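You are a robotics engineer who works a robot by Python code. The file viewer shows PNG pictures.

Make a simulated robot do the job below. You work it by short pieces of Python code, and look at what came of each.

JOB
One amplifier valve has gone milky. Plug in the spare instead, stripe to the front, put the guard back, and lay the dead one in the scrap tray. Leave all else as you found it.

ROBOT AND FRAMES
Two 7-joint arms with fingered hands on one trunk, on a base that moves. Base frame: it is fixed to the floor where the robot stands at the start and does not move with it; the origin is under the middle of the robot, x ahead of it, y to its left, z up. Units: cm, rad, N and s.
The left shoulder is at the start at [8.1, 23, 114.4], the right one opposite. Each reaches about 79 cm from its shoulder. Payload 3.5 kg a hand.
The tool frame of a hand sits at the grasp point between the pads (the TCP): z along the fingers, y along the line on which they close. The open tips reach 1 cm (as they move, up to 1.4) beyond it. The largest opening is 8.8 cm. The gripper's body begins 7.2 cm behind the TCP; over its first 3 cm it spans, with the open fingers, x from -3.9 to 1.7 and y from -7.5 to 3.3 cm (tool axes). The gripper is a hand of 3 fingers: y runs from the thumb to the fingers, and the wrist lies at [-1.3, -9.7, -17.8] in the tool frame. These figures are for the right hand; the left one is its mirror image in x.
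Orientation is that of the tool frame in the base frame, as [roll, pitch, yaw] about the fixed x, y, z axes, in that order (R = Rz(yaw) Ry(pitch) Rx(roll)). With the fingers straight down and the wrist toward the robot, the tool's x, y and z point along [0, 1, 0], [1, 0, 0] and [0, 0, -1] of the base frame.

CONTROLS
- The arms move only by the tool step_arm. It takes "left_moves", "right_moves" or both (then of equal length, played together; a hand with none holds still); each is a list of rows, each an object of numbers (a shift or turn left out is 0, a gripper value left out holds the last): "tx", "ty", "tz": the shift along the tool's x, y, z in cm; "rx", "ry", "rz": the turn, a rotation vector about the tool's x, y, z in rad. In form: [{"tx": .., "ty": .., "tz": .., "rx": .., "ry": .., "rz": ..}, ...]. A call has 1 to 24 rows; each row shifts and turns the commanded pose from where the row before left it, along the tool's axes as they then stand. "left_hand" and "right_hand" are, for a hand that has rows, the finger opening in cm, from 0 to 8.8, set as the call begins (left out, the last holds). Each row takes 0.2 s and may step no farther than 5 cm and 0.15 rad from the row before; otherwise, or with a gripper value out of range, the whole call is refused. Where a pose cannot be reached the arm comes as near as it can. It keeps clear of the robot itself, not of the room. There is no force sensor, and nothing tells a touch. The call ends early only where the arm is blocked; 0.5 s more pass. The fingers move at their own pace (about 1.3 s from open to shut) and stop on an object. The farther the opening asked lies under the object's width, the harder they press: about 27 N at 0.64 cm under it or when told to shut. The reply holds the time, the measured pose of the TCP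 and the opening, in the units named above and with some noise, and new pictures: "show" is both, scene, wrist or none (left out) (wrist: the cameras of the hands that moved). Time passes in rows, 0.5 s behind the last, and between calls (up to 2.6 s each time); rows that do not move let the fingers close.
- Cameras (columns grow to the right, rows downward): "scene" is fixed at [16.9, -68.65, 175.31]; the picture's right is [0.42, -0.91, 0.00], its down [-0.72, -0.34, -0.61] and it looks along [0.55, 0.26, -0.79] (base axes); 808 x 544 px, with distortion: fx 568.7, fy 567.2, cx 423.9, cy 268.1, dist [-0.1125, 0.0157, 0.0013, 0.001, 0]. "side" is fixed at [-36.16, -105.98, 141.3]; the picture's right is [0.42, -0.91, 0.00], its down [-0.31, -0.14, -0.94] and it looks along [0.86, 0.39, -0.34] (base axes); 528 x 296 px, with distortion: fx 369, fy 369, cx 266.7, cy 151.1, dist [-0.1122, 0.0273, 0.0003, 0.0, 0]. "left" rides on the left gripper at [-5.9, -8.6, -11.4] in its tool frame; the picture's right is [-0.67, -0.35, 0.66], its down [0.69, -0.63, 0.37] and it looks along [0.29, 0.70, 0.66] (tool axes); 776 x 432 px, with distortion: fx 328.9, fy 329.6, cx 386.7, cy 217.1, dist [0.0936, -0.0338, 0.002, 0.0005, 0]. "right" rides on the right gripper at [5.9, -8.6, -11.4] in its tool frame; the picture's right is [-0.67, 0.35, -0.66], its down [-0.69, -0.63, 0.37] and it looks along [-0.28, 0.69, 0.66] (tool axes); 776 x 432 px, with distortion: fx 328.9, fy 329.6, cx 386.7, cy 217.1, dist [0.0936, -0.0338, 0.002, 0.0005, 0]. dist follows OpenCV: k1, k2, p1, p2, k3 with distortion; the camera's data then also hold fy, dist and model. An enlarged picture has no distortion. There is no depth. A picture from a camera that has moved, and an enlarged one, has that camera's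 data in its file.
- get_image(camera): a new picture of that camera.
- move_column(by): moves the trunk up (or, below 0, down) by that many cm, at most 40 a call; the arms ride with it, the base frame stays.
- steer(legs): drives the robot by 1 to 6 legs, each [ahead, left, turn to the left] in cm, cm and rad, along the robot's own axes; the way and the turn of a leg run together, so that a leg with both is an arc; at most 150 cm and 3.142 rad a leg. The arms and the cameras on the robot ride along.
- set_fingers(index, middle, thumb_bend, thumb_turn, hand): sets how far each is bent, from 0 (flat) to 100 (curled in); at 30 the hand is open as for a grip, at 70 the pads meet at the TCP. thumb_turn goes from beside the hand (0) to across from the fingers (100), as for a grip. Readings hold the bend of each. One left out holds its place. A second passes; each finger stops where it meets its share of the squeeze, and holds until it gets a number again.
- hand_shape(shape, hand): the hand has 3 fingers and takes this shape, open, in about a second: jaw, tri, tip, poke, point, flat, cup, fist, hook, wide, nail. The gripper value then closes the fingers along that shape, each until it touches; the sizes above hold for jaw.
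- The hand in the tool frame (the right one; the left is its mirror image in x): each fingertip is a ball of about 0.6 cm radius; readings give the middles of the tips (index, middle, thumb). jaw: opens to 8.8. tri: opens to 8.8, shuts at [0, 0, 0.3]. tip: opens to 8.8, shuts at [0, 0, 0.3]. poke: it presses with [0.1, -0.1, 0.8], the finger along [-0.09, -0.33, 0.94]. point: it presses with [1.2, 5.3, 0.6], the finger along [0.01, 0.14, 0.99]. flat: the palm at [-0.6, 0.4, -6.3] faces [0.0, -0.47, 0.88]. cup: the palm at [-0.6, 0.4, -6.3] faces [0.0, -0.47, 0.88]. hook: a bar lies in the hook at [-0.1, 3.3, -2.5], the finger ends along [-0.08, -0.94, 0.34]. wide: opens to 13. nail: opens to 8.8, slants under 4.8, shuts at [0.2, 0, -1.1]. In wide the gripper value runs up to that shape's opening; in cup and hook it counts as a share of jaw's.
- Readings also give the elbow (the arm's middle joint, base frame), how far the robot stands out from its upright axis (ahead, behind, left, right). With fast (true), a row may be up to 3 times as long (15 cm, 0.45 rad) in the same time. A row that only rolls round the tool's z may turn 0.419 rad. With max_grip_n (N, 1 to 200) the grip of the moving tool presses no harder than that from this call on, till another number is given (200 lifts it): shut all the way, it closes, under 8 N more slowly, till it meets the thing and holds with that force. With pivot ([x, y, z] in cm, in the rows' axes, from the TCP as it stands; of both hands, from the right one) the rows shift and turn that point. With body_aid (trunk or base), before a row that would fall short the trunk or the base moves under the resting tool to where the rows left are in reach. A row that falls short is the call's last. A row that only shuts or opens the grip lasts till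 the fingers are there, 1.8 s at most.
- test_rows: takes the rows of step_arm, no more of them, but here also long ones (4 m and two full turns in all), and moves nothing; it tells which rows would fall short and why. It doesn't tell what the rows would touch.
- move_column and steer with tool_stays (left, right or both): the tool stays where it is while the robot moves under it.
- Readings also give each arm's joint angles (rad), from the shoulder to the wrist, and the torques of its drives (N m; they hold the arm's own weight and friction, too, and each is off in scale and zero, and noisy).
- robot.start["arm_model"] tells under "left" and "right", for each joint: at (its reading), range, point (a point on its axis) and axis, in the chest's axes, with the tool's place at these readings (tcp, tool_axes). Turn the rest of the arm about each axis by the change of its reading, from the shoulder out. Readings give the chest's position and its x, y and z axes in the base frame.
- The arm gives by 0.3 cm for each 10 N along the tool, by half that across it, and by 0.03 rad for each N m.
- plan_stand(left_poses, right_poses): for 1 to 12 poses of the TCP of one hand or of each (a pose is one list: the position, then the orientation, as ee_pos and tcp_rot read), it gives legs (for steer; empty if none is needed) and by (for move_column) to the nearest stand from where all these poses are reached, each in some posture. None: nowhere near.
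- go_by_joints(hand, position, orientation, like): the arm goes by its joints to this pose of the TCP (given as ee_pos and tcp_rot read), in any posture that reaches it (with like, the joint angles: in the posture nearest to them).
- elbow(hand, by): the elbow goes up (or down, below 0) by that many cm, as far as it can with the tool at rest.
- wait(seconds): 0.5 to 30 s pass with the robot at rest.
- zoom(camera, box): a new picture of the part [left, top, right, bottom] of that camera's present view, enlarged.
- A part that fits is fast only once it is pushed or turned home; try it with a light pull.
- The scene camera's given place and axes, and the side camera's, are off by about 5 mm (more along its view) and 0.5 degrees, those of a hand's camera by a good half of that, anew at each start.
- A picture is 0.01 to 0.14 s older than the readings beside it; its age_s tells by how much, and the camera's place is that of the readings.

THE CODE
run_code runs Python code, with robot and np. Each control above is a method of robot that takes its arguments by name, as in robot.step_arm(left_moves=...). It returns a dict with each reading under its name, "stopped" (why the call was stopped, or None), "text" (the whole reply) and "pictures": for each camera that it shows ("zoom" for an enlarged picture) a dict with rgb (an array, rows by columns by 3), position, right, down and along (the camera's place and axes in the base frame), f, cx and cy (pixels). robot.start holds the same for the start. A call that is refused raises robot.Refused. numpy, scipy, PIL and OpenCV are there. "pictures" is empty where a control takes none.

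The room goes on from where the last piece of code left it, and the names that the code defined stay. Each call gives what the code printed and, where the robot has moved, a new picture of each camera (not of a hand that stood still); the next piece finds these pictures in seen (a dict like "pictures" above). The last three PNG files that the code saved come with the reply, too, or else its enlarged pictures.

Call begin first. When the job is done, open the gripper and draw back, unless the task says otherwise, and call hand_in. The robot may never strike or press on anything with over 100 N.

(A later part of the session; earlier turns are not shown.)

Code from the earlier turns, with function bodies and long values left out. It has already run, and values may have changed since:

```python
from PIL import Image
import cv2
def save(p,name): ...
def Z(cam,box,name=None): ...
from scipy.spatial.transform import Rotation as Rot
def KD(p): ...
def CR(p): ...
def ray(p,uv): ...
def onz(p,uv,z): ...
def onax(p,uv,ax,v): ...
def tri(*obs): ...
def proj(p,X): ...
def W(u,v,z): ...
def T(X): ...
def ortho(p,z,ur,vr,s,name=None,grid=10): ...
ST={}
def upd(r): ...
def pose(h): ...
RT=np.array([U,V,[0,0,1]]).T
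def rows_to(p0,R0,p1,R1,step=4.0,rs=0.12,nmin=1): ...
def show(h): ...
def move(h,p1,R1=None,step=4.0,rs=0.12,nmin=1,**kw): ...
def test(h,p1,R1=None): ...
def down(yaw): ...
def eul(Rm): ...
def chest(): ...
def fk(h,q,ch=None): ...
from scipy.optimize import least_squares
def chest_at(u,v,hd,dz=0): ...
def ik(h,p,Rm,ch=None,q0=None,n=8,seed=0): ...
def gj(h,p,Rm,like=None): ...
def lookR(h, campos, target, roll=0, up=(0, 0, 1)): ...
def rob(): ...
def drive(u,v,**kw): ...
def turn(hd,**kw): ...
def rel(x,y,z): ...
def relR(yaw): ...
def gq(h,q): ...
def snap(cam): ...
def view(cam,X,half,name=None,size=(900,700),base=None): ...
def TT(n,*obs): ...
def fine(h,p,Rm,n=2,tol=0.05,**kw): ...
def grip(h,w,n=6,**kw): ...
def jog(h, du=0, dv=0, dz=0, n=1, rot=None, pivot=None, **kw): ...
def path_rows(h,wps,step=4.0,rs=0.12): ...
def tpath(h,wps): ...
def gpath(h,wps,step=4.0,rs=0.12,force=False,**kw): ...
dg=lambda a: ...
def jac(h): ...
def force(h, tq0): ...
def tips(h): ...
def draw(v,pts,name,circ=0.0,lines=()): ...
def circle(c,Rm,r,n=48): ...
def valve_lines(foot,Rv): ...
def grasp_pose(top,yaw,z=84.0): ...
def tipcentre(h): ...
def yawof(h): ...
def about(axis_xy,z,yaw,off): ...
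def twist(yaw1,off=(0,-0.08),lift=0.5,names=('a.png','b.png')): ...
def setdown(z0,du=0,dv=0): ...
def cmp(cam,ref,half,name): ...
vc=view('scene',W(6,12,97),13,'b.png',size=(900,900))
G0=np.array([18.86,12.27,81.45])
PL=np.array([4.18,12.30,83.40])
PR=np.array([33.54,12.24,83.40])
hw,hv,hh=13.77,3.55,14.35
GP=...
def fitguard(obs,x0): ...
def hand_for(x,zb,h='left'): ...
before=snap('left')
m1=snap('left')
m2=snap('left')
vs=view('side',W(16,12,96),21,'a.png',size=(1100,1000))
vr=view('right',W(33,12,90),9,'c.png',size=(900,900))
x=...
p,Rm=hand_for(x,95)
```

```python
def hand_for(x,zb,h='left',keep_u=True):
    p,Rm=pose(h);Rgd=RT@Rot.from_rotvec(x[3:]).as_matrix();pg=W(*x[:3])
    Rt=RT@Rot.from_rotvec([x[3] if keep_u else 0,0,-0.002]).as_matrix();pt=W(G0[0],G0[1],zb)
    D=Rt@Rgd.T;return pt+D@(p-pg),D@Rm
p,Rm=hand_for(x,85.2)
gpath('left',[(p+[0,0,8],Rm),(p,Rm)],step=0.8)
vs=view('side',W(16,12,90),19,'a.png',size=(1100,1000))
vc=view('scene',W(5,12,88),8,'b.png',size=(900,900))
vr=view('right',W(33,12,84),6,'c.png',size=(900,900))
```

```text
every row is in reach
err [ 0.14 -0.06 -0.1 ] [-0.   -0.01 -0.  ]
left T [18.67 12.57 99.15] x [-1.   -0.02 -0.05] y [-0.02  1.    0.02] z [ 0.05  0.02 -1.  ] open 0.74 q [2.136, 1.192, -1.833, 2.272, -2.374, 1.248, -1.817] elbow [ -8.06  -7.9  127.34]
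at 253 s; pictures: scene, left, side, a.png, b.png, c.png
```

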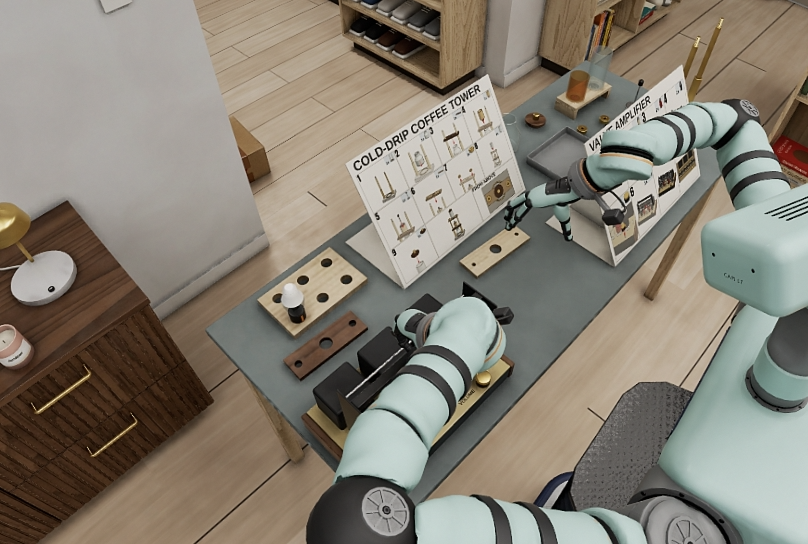

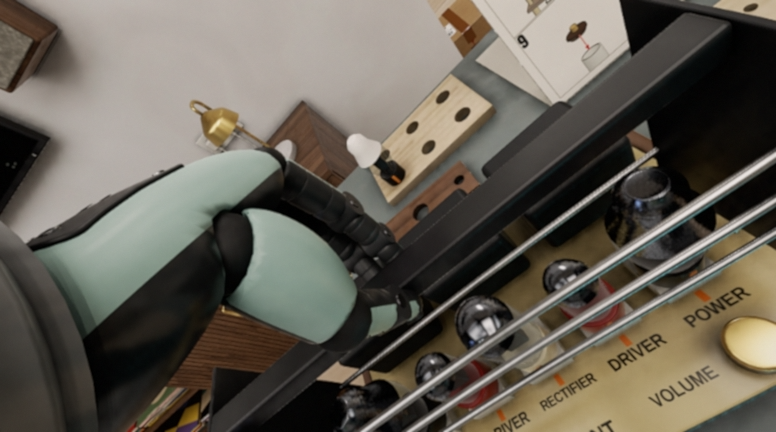

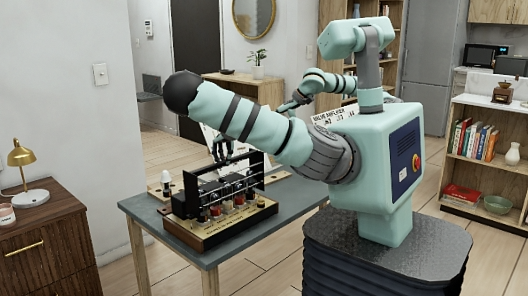

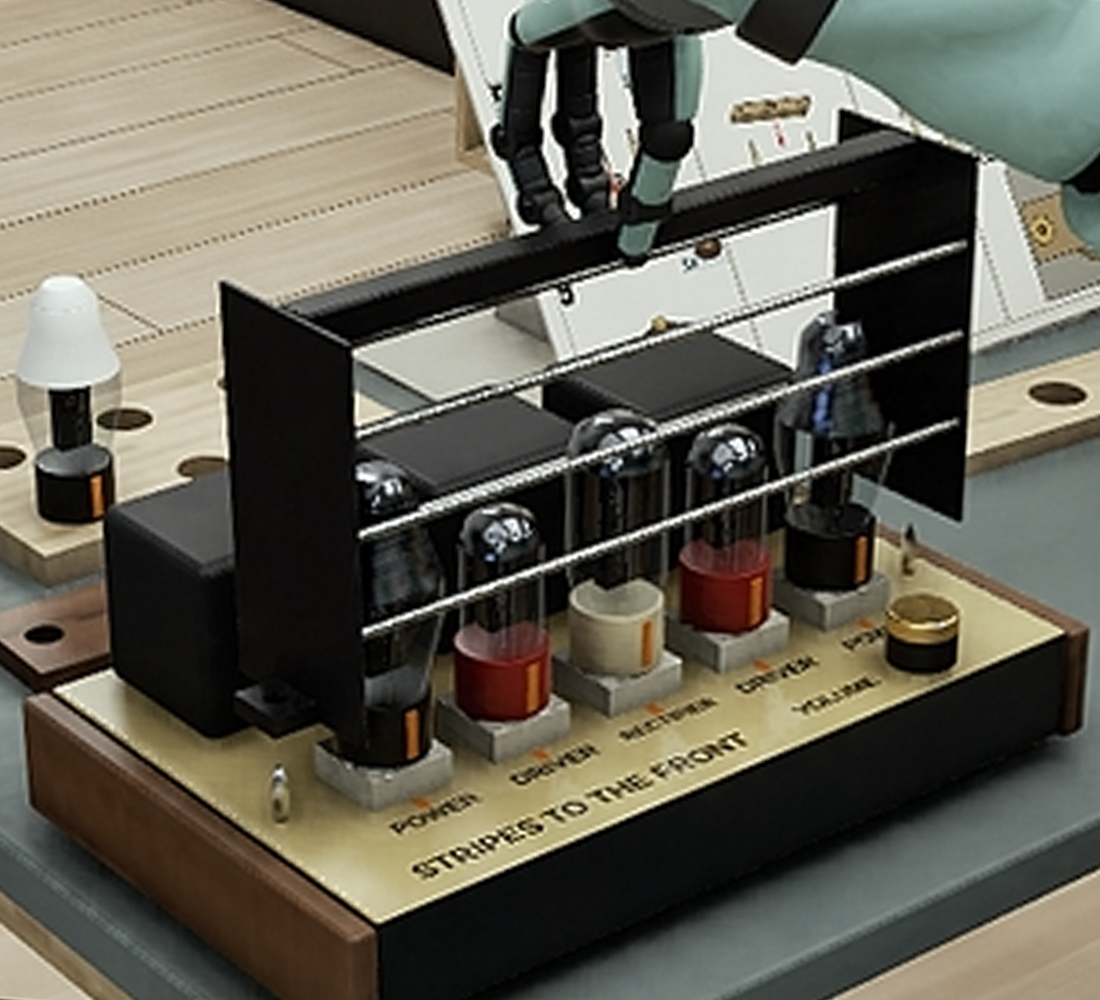

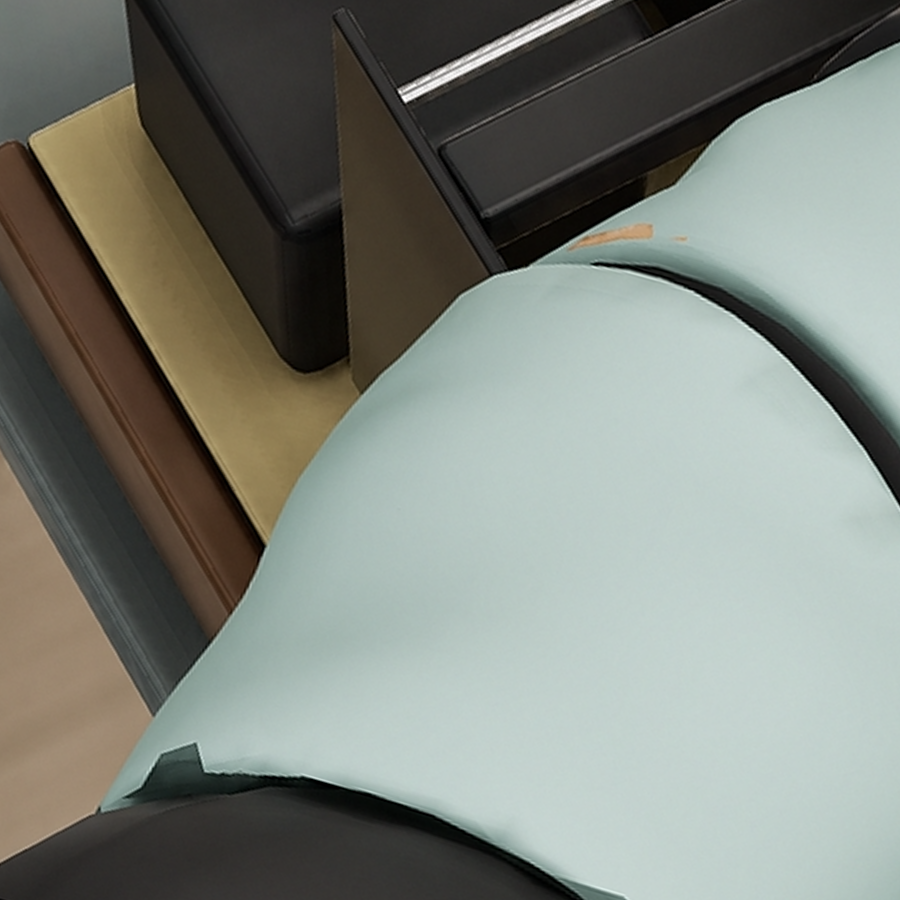

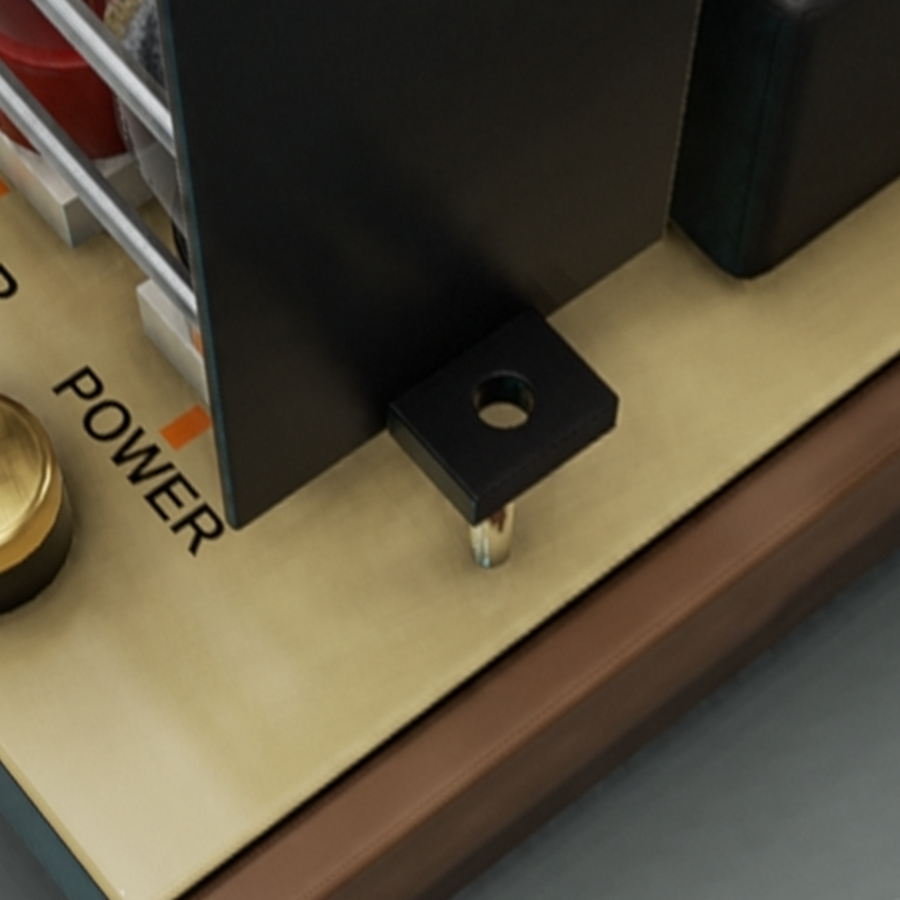

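```python
x=fitguard([(vs,dict(L=(279,768),R=(909,526)),dict(LBT=(220,282),LFT=(349,346),Lh=(276,694),LfFb=(276,738),RBT=(840,110),RFT=(978,157),RFB=(961,521))),
 (vr,dict(R=proj(vr,W(*PR))[0]+[3.9,-3.3]),dict(Rh=(503,398),RfFt=(477,497),RfBt=(618,397),RFB=(235,529),RBB=(665,238)))],np.r_[18.8,12.3,85,0,0,0])
p,Rm=hand_for(x,83.75);print(T(p),T(pose('left')[0]),ST['left_fingertips'])
move('left',p,Rm,step=0.5)
vs=view('side',W(4.2,12.3,83.5),4.5,'a.png',size=(800,800))
vs2=view('side',W(32,11,83.5),4.5,'b.png',size=(800,800))
vr=view('right',W(33.5,12.2,83.5),3.5,'c.png',size=(800,800))
```

```text
side ref offsets {'L': array([ 9.3 , -2.75]), 'R': array([ 6.85, -2.16])}
right ref offsets {'R': array([ 3.9, -3.3])}
res {'siLBT': [0.01, -0.07], 'siLFT': [-0.05, -0.06], 'siLh': [0.01, 0.11], 'siLfFb': [0.01, 0.03], 'siRBT': [0.05, -0.07], 'siRFT': [0.0, -0.0], 'siRFB': [-0.02, 0.05], 'riRh': [0.02, 0.01], 'riRfFt': [-0.01, -0.03], 'riRfBt': [-0.03, -0.04], 'riRFB': [0.07, 0.07], 'riRBB': [-0.03, -0.02]}
pos [18.96 12.37 85.14] rot [-0.02  0.   -0.  ] holes-pins [0.1  0.13 1.81] [0.1  0.06 1.68]
[18.52 12.48 97.76] [18.67 12.57 99.15] [[-0.45, 0.75, 0.29], [0.92, 0.97, 0.26], [0.1, -1.45, 0.17]]
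err [-0.12 -0.01  0.1 ] rot [ 0.  0. -0.]
at 254 s; pictures: scene, left, side, a.png, b.png, c.png
```

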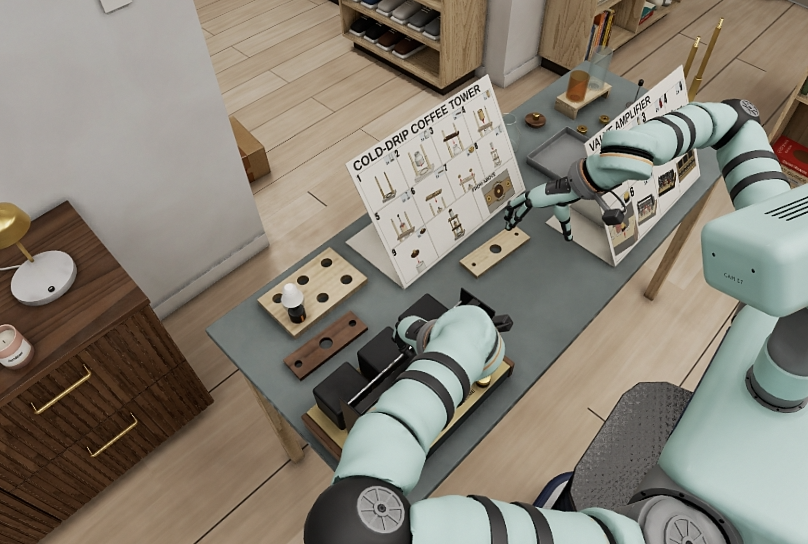

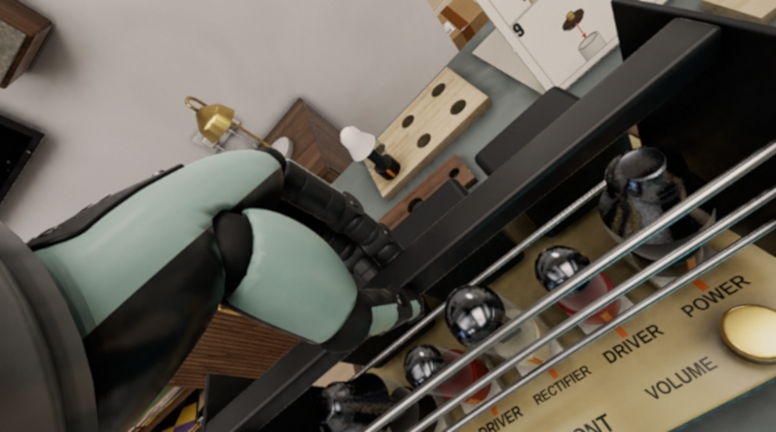

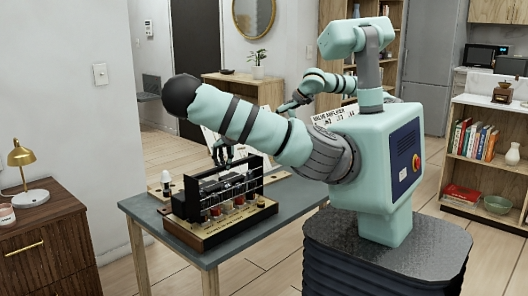

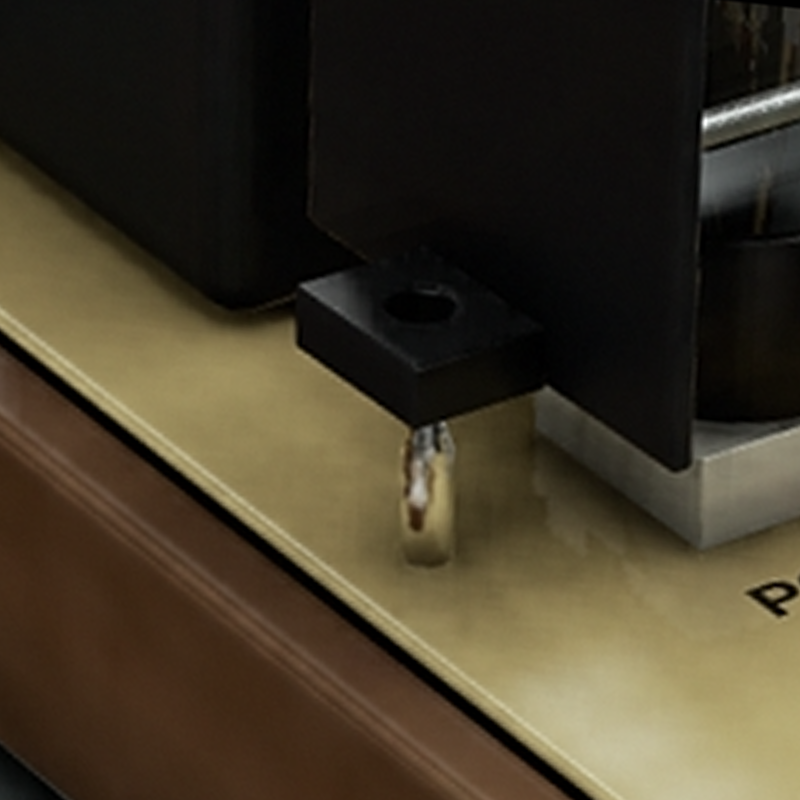

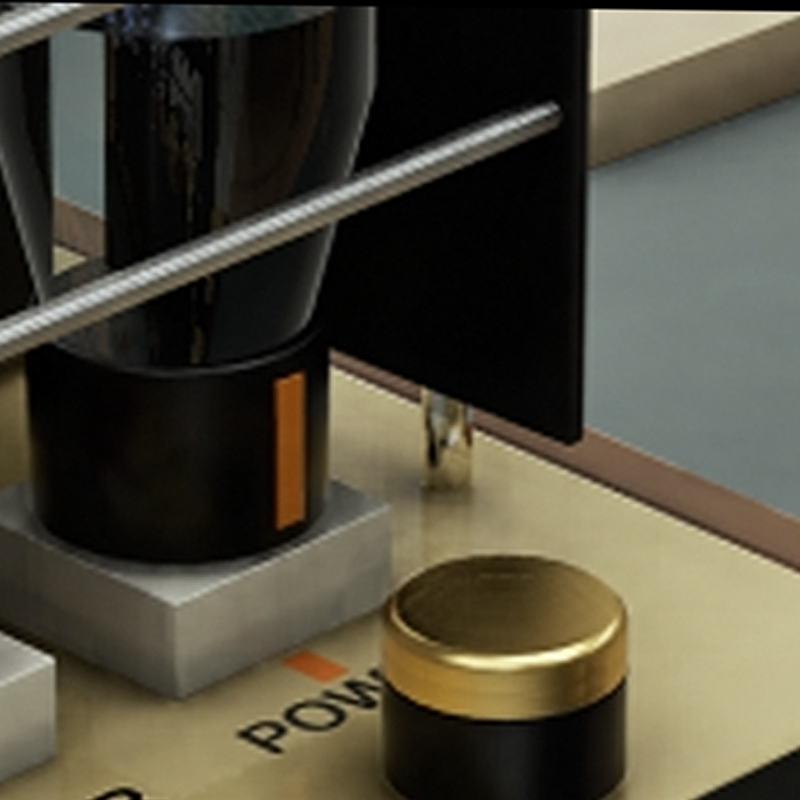

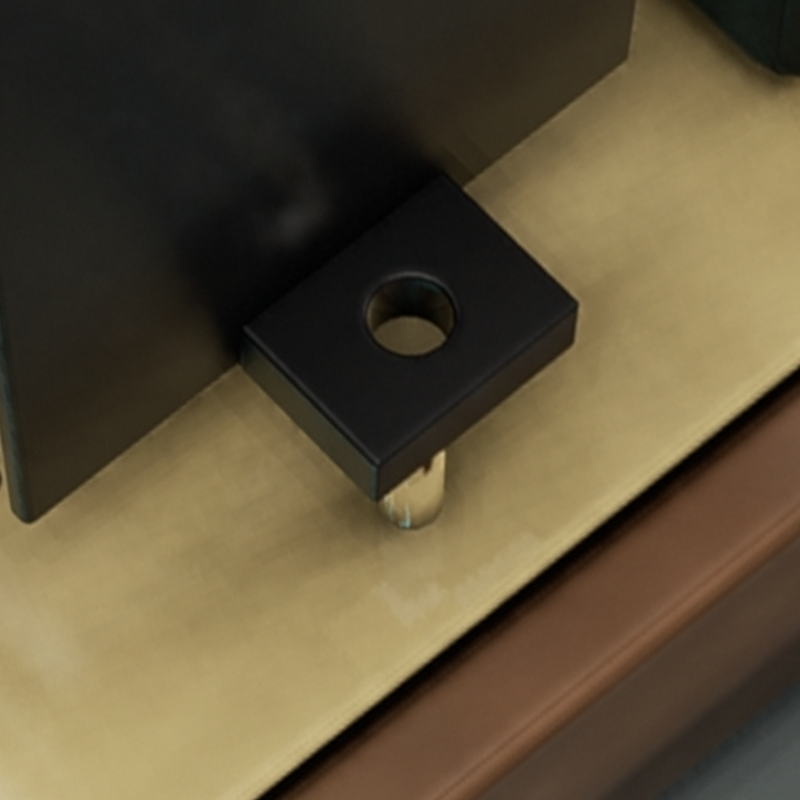

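```python
print(proj(vs,W(*PL)),proj(vs,W(PL[0],PL[1],81.45)),proj(vs2,W(PR[0],PR[1],81.45)),proj(vr,W(*PR)),proj(vr,W(PR[0],PR[1],81.45)))
x=fitguard([(vs,dict(L=proj(vs,W(*PL))[0]+np.array([9.0,-2.7])*88.9/28.9),dict(Lh=(421,305),LfFb=(414,427),LfBt=(298,287),LFB=(676,472),LBB=(308,212))),
 (vs2,dict(R=proj(vs2,W(*PR))[0]+np.array([6.5,-2.8])*88.9/28.9),dict(RFB=(583,438))),
 (vr,dict(R=proj(vr,W(*PR))[0]+np.array([2.6,-2.0])*114/50),dict(Rh=(410,313),RfFt=(379,467),RfBt=(578,303),RFB=(30,523),RBB=(628,60)))],np.r_[18.8,12.3,84,0,0,0])
```

```text
[[398.52 408.18]] [[398.53 556.73]] [[417.42 483.71]] [[406.43 405.51]] [[406.14 500.39]]
side ref offsets {'L': array([27.69, -8.31])}
side ref offsets {'R': array([19.99, -8.61])}
right ref offsets {'R': array([ 5.93, -4.56])}
res {'siLh': [-0.01, -0.03], 'siLfFb': [0.02, -0.0], 'siLfBt': [0.05, -0.07], 'siLFB': [-0.07, 0.03], 'siLBB': [0.02, 0.07], 'siRFB': [-0.05, -0.02], 'riRh': [0.01, 0.03], 'riRfFt': [-0.03, -0.06], 'riRfBt': [-0.05, -0.01], 'riRFB': [0.02, 0.08], 'riRBB': [0.03, 0.0]}
pos [18.57 12.24 83.79] rot [-0.    0.02  0.02] holes-pins [-0.29 -0.29  0.68] [-0.3   0.22  0.11]
at 254 s; pictures: none, as the robot has not moved
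```

```python
jog('left',dz=0.3,n=2)
ims=[];ims2=[]
for i in range(6):
    upd(robot.wait(seconds=0.5))
    ims.append(view('right',W(33.5,12.2,83.5),3.5,None,size=(400,400))['rgb'])
    ims2.append(view('side',W(4.2,12.3,83.5),3.5,None,size=(400,400))['rgb'])
    print(ST['time_s'],T(pose('left')[0]),ST['left_opening'],ST['left_fingertips'])
Image.fromarray(np.vstack([np.hstack(ims[:3]),np.hstack(ims[3:])])).save('a.png')
Image.fromarray(np.vstack([np.hstack(ims2[:3]),np.hstack(ims2[3:])])).save('b.png')
```

```text
moved [ 0.17 -0.02  0.22] rot [0. 0. 0.] now [18.58 12.42 98.08] open 0.77
254.9 [18.58 12.42 98.07] 0.77 [[-0.45, 0.75, 0.29], [1.04, 0.91, 0.31], [0.07, -1.39, 0.25]]
255.4 [18.58 12.42 98.07] 0.77 [[-0.45, 0.75, 0.29], [1.04, 0.91, 0.31], [0.09, -1.37, 0.18]]
255.9 [18.58 12.41 98.07] 0.77 [[-0.45, 0.75, 0.29], [1.04, 0.91, 0.31], [0.09, -1.37, 0.18]]
256.4 [18.58 12.41 98.07] 0.77 [[-0.45, 0.75, 0.29], [1.04, 0.91, 0.31], [0.09, -1.37, 0.18]]
257.0 [18.58 12.41 98.07] 0.77 [[-0.45, 0.75, 0.29], [1.04, 0.91, 0.31], [0.09, -1.37, 0.18]]
257.5 [18.58 12.41 98.07] 0.77 [[-0.45, 0.75, 0.29], [1.04, 0.91, 0.31], [0.09, -1.37, 0.18]]
at 257 s; pictures: scene, side, a.png, b.png
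```

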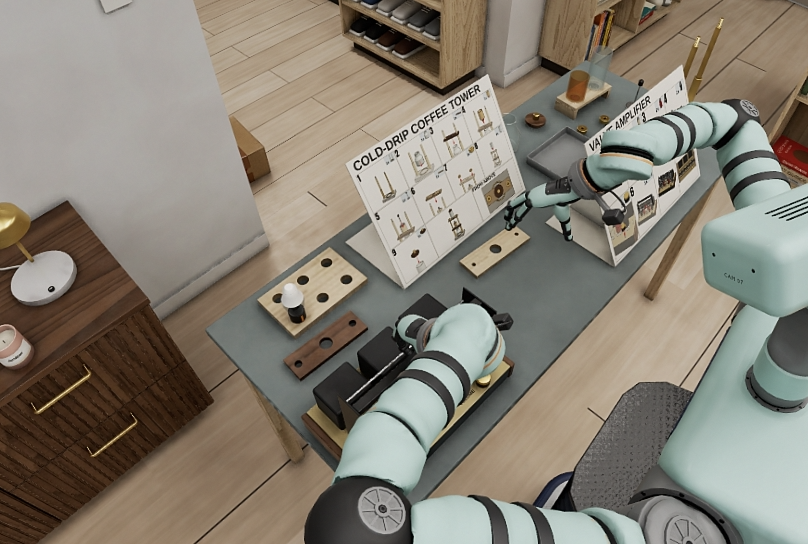

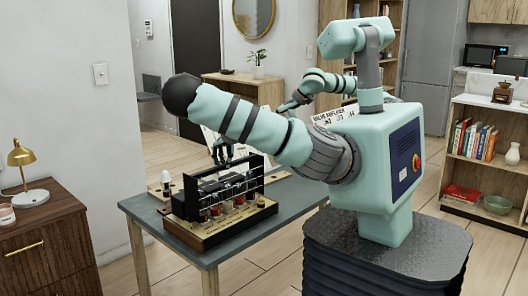

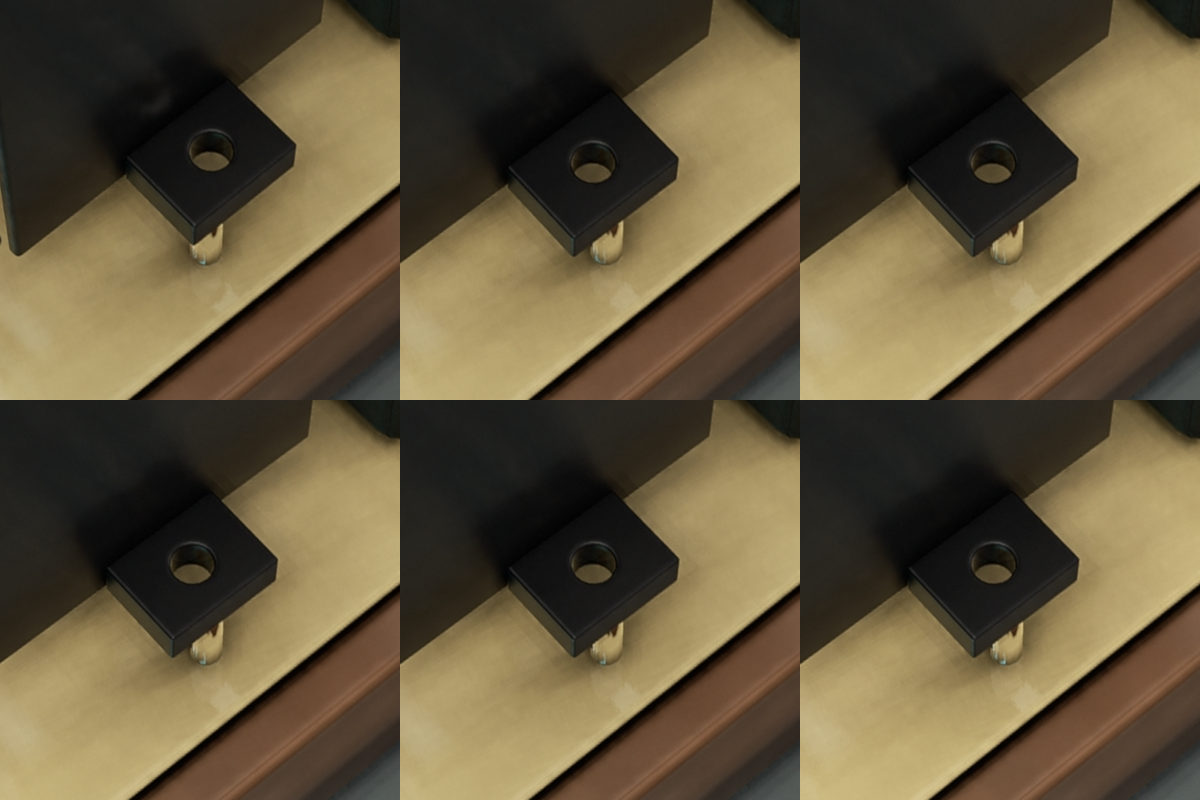

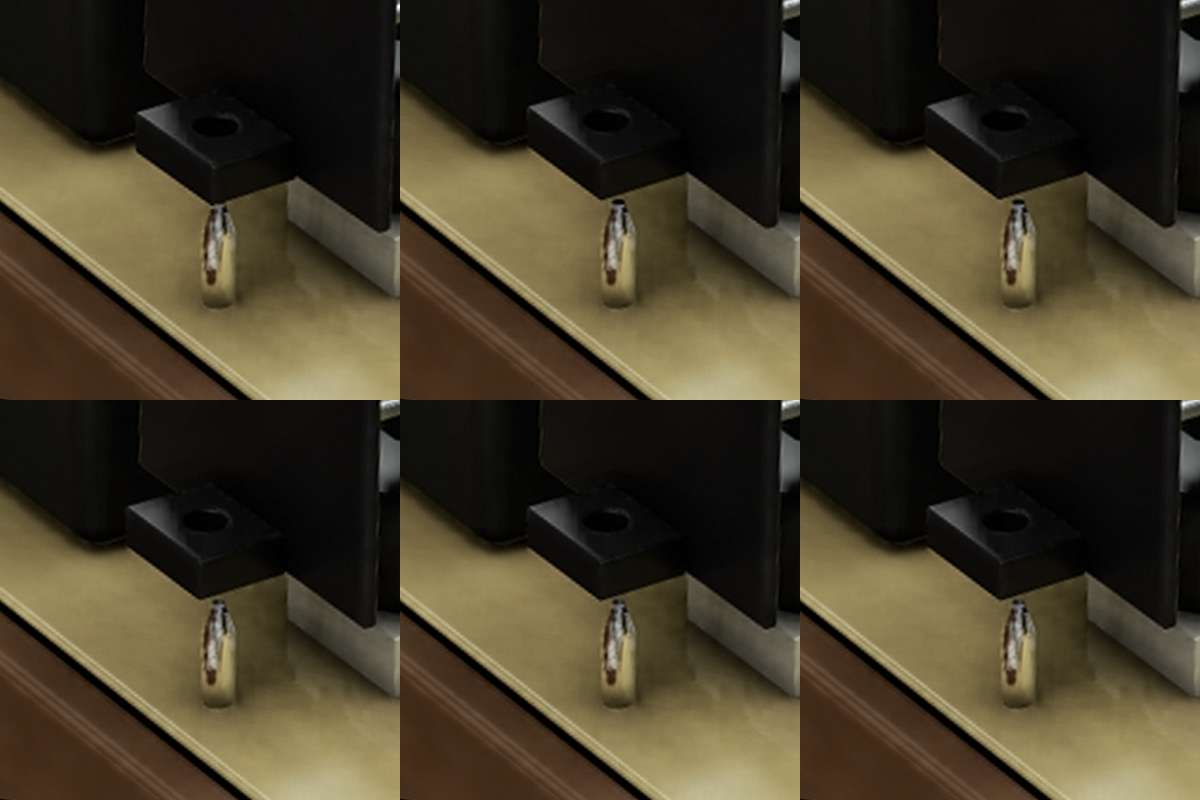

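```python
def three():
    global vs,vs2,vr
    vs=view('side',W(4.2,12.3,83.5),4.5,None,size=(800,800))
    vs2=view('side',W(32,11,83.5),4.5,None,size=(800,800))
    vr=view('right',W(33.5,12.2,83.5),4.5,None,size=(800,800))
    save(vs,'a.png');save(vs2,'b.png');save(vr,'c.png')
def fit3(L_,R2,R_):
    return fitguard([(vs,dict(L=proj(vs,W(*PL))[0]+np.array([9.5,-2.7])*88.9/28.9),L_),
 (vs2,dict(R=proj(vs2,W(*PR))[0]+np.array([8,-2.8])*88.9/28.9),R2),
 (vr,dict(R=proj(vr,W(*PR))[0]+np.array([2.6,-2.0])*88.9/50),R_)],np.r_[18.8,12.3,84,0,0,0])
three()
```

```text
at 257 s; pictures: a.png, b.png, c.png
```

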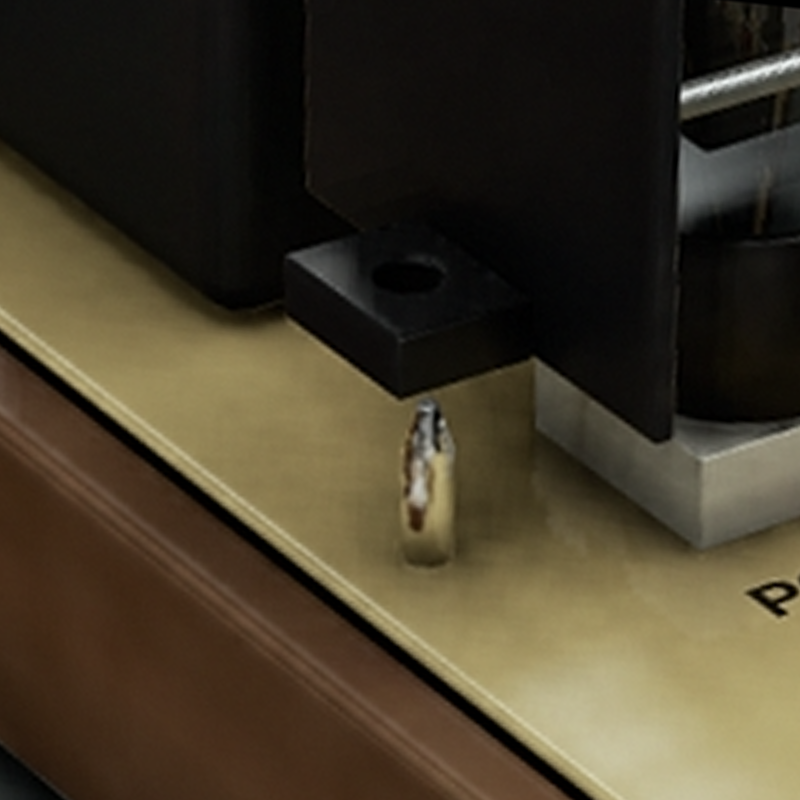

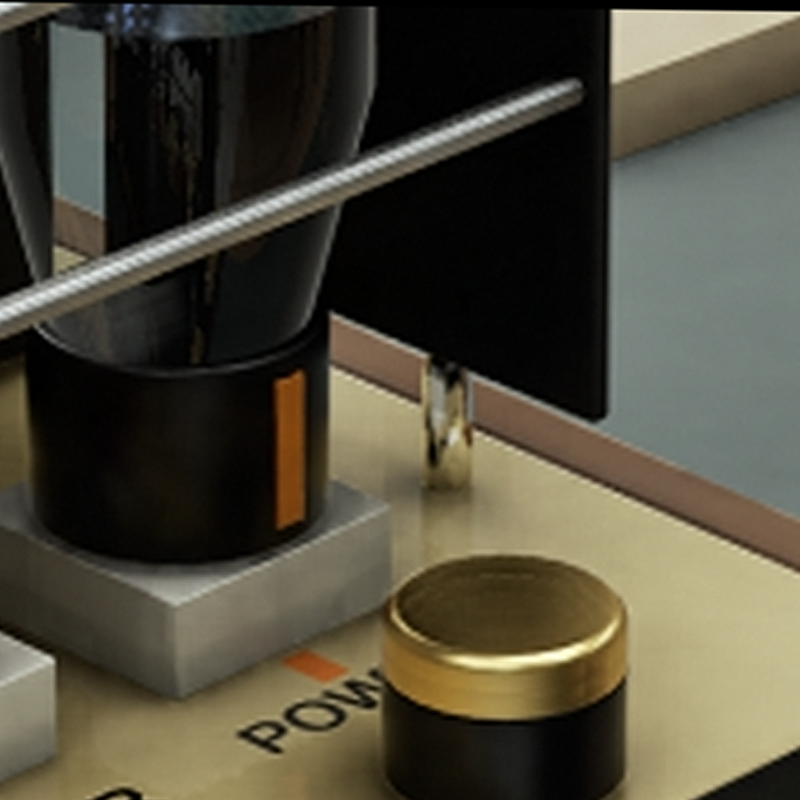

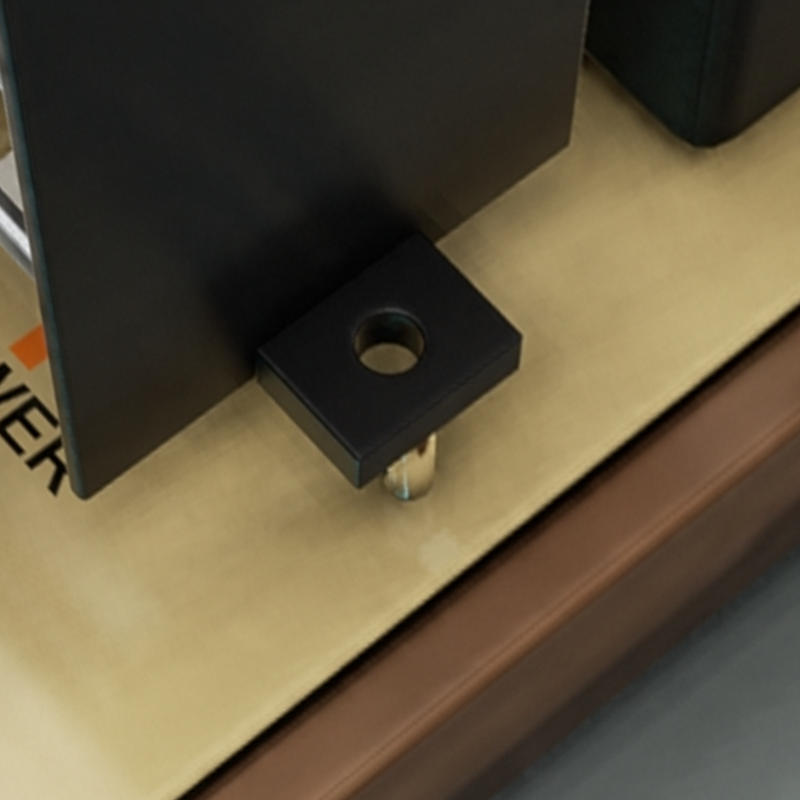

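```python
x=fit3(dict(Lh=(408,275),LfFb=(401,398),LfBt=(287,257),LFB=(657,443),LBB=(306,187)),dict(RFB=(607,416)),dict(Rh=(389,341),RfFt=(359,460),RfBt=(522,335),RFB=(86,500),RBB=(570,146)))
p,Rm=hand_for(x,83.7);print(T(p),T(pose('left')[0]))
move('left',p,Rm,nmin=3)
print(ST['left_fingertips'])
three()
```

```text
side ref offsets {'L': array([29.22, -8.31])}
side ref offsets {'R': array([24.61, -8.61])}
right ref offsets {'R': array([ 4.62, -3.56])}
res {'siLh': [-0.0, -0.01], 'siLfFb': [0.0, -0.01], 'siLfBt': [0.05, -0.06], 'siLFB': [-0.05, 0.03], 'siLBB': [0.01, 0.05], 'siRFB': [-0.03, -0.02], 'riRh': [0.01, 0.02], 'riRfFt': [-0.0, -0.05], 'riRfBt': [-0.05, -0.01], 'riRFB': [0.01, 0.06], 'riRBB': [0.01, 0.01]}
pos [18.65 12.25 84.05] rot [-0.01  0.01 -0.01] holes-pins [-0.21  0.09  0.84] [-0.21 -0.12  0.46]
[18.61 12.42 97.72] [18.58 12.41 98.07]
err [-0.01  0.13 -0.04] rot [-0.  0.  0.]
[[-0.45, 0.75, 0.29], [1.04, 0.91, 0.31], [0.09, -1.37, 0.18]]
at 259 s; pictures: scene, left, side, a.png, b.png, c.png
```

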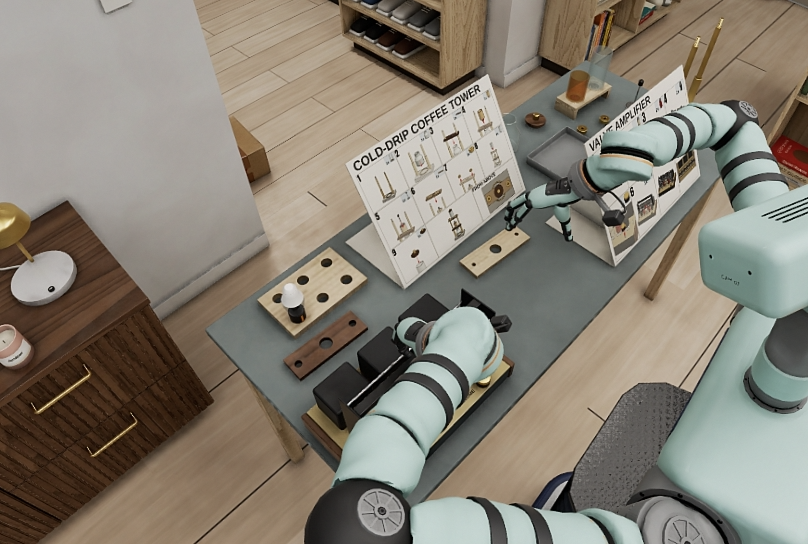

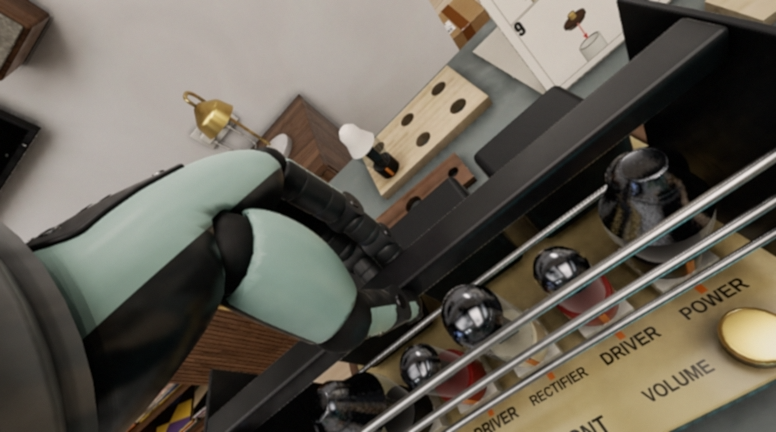

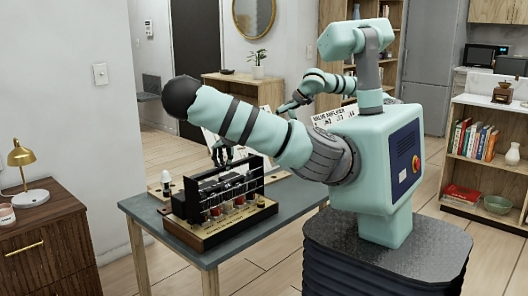

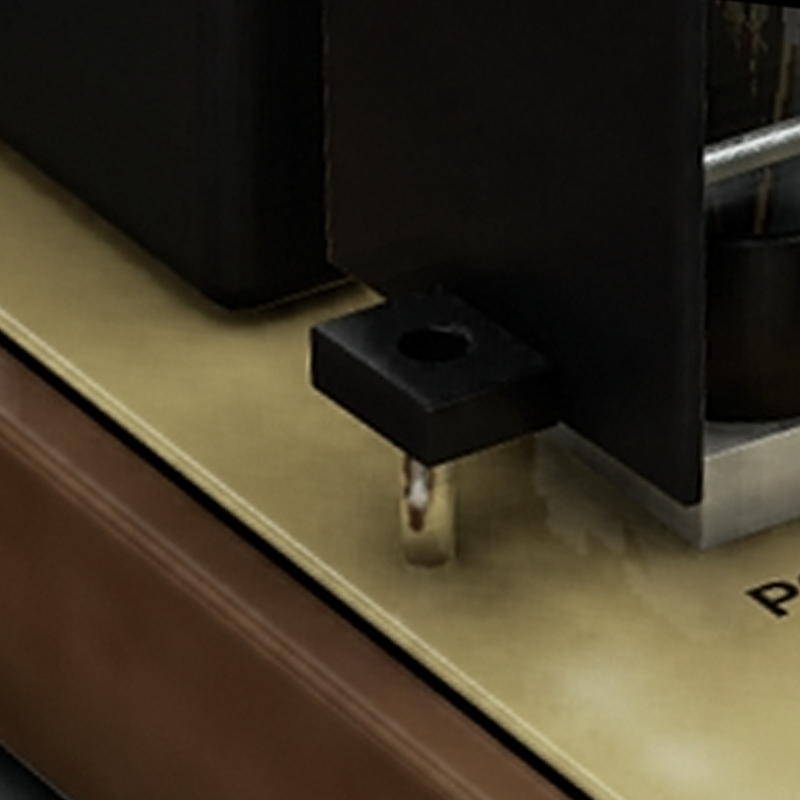

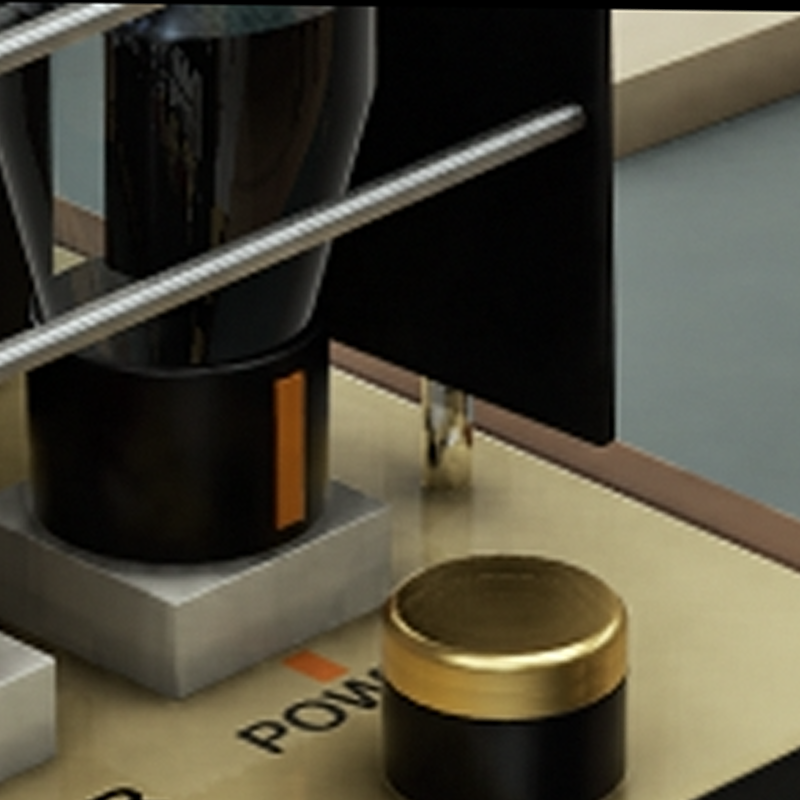

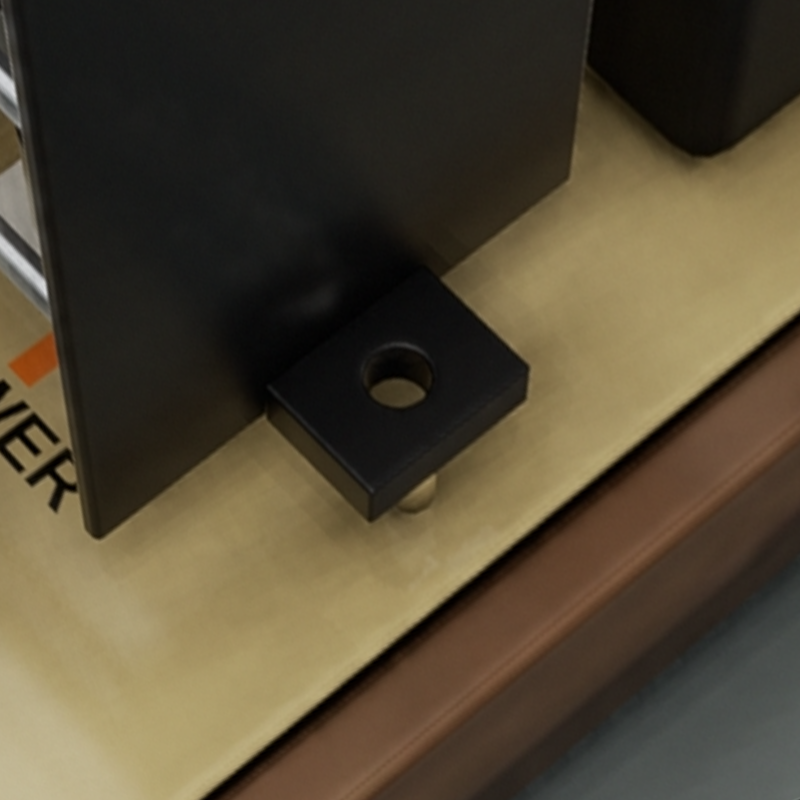

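```python
sh=np.array([2,12])
x=fit3(dict(Lh=(433,343),LfFb=(428,464),LfBt=(313,327),LFB=(688,506),LBB=(329,262)),dict(RFB=(613,441)),
  {k:np.array(v)-sh for k,v in dict(Rh=(398,374),RfFt=(372,492),RfBt=(528,367),RFB=(100,540),RBB=(570,179)).items()})
Rg_=Rot.from_rotvec(x[3:]).as_matrix()
eL=(x[:3]+Rg_@[-14.68,0,0]-PL)[:2];eR=(x[:3]+Rg_@[14.68,0,0]-PR)[:2]
if max(np.linalg.norm(eL),np.linalg.norm(eR))<0.24:
    e=(eL+eR)/2;tq0=ST['left_joint torques']
    jog('left',du=-e[0],dv=-e[1],dz=-0.25,n=1)
    jog('left',dz=-0.65,n=2);print(force('left',tq0))
    three()
```

```text
side ref offsets {'L': array([29.22, -8.31])}
side ref offsets {'R': array([24.61, -8.61])}
right ref offsets {'R': array([ 4.62, -3.56])}
res {'siLh': [0.01, -0.01], 'siLfFb': [0.03, 0.02], 'siLfBt': [0.04, -0.04], 'siLFB': [-0.06, 0.02], 'siLBB': [-0.0, 0.01], 'siRFB': [-0.01, -0.0], 'riRh': [0.01, 0.02], 'riRfFt': [-0.01, -0.06], 'riRfBt': [-0.03, -0.02], 'riRFB': [0.02, 0.02], 'riRBB': [0.01, 0.05]}
pos [18.73 12.05 83.48] rot [-0.03  0.    0.01] holes-pins [-0.12 -0.33  0.13] [-0.13 -0.11  0.03]
at 259 s; pictures: none, as the robot has not moved
```

```python
tq0=ST['left_joint torques']
jog('left',du=0.12,dv=0.2,dz=0.1,rot=[0,0,-0.006],n=2)
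three()
```

```text
moved [0.01 0.23 0.15] rot [ 0. -0.  0.] now [18.56 12.77 97.83] open 0.77
at 259 s; pictures: scene, side, a.png, b.png, c.png
```

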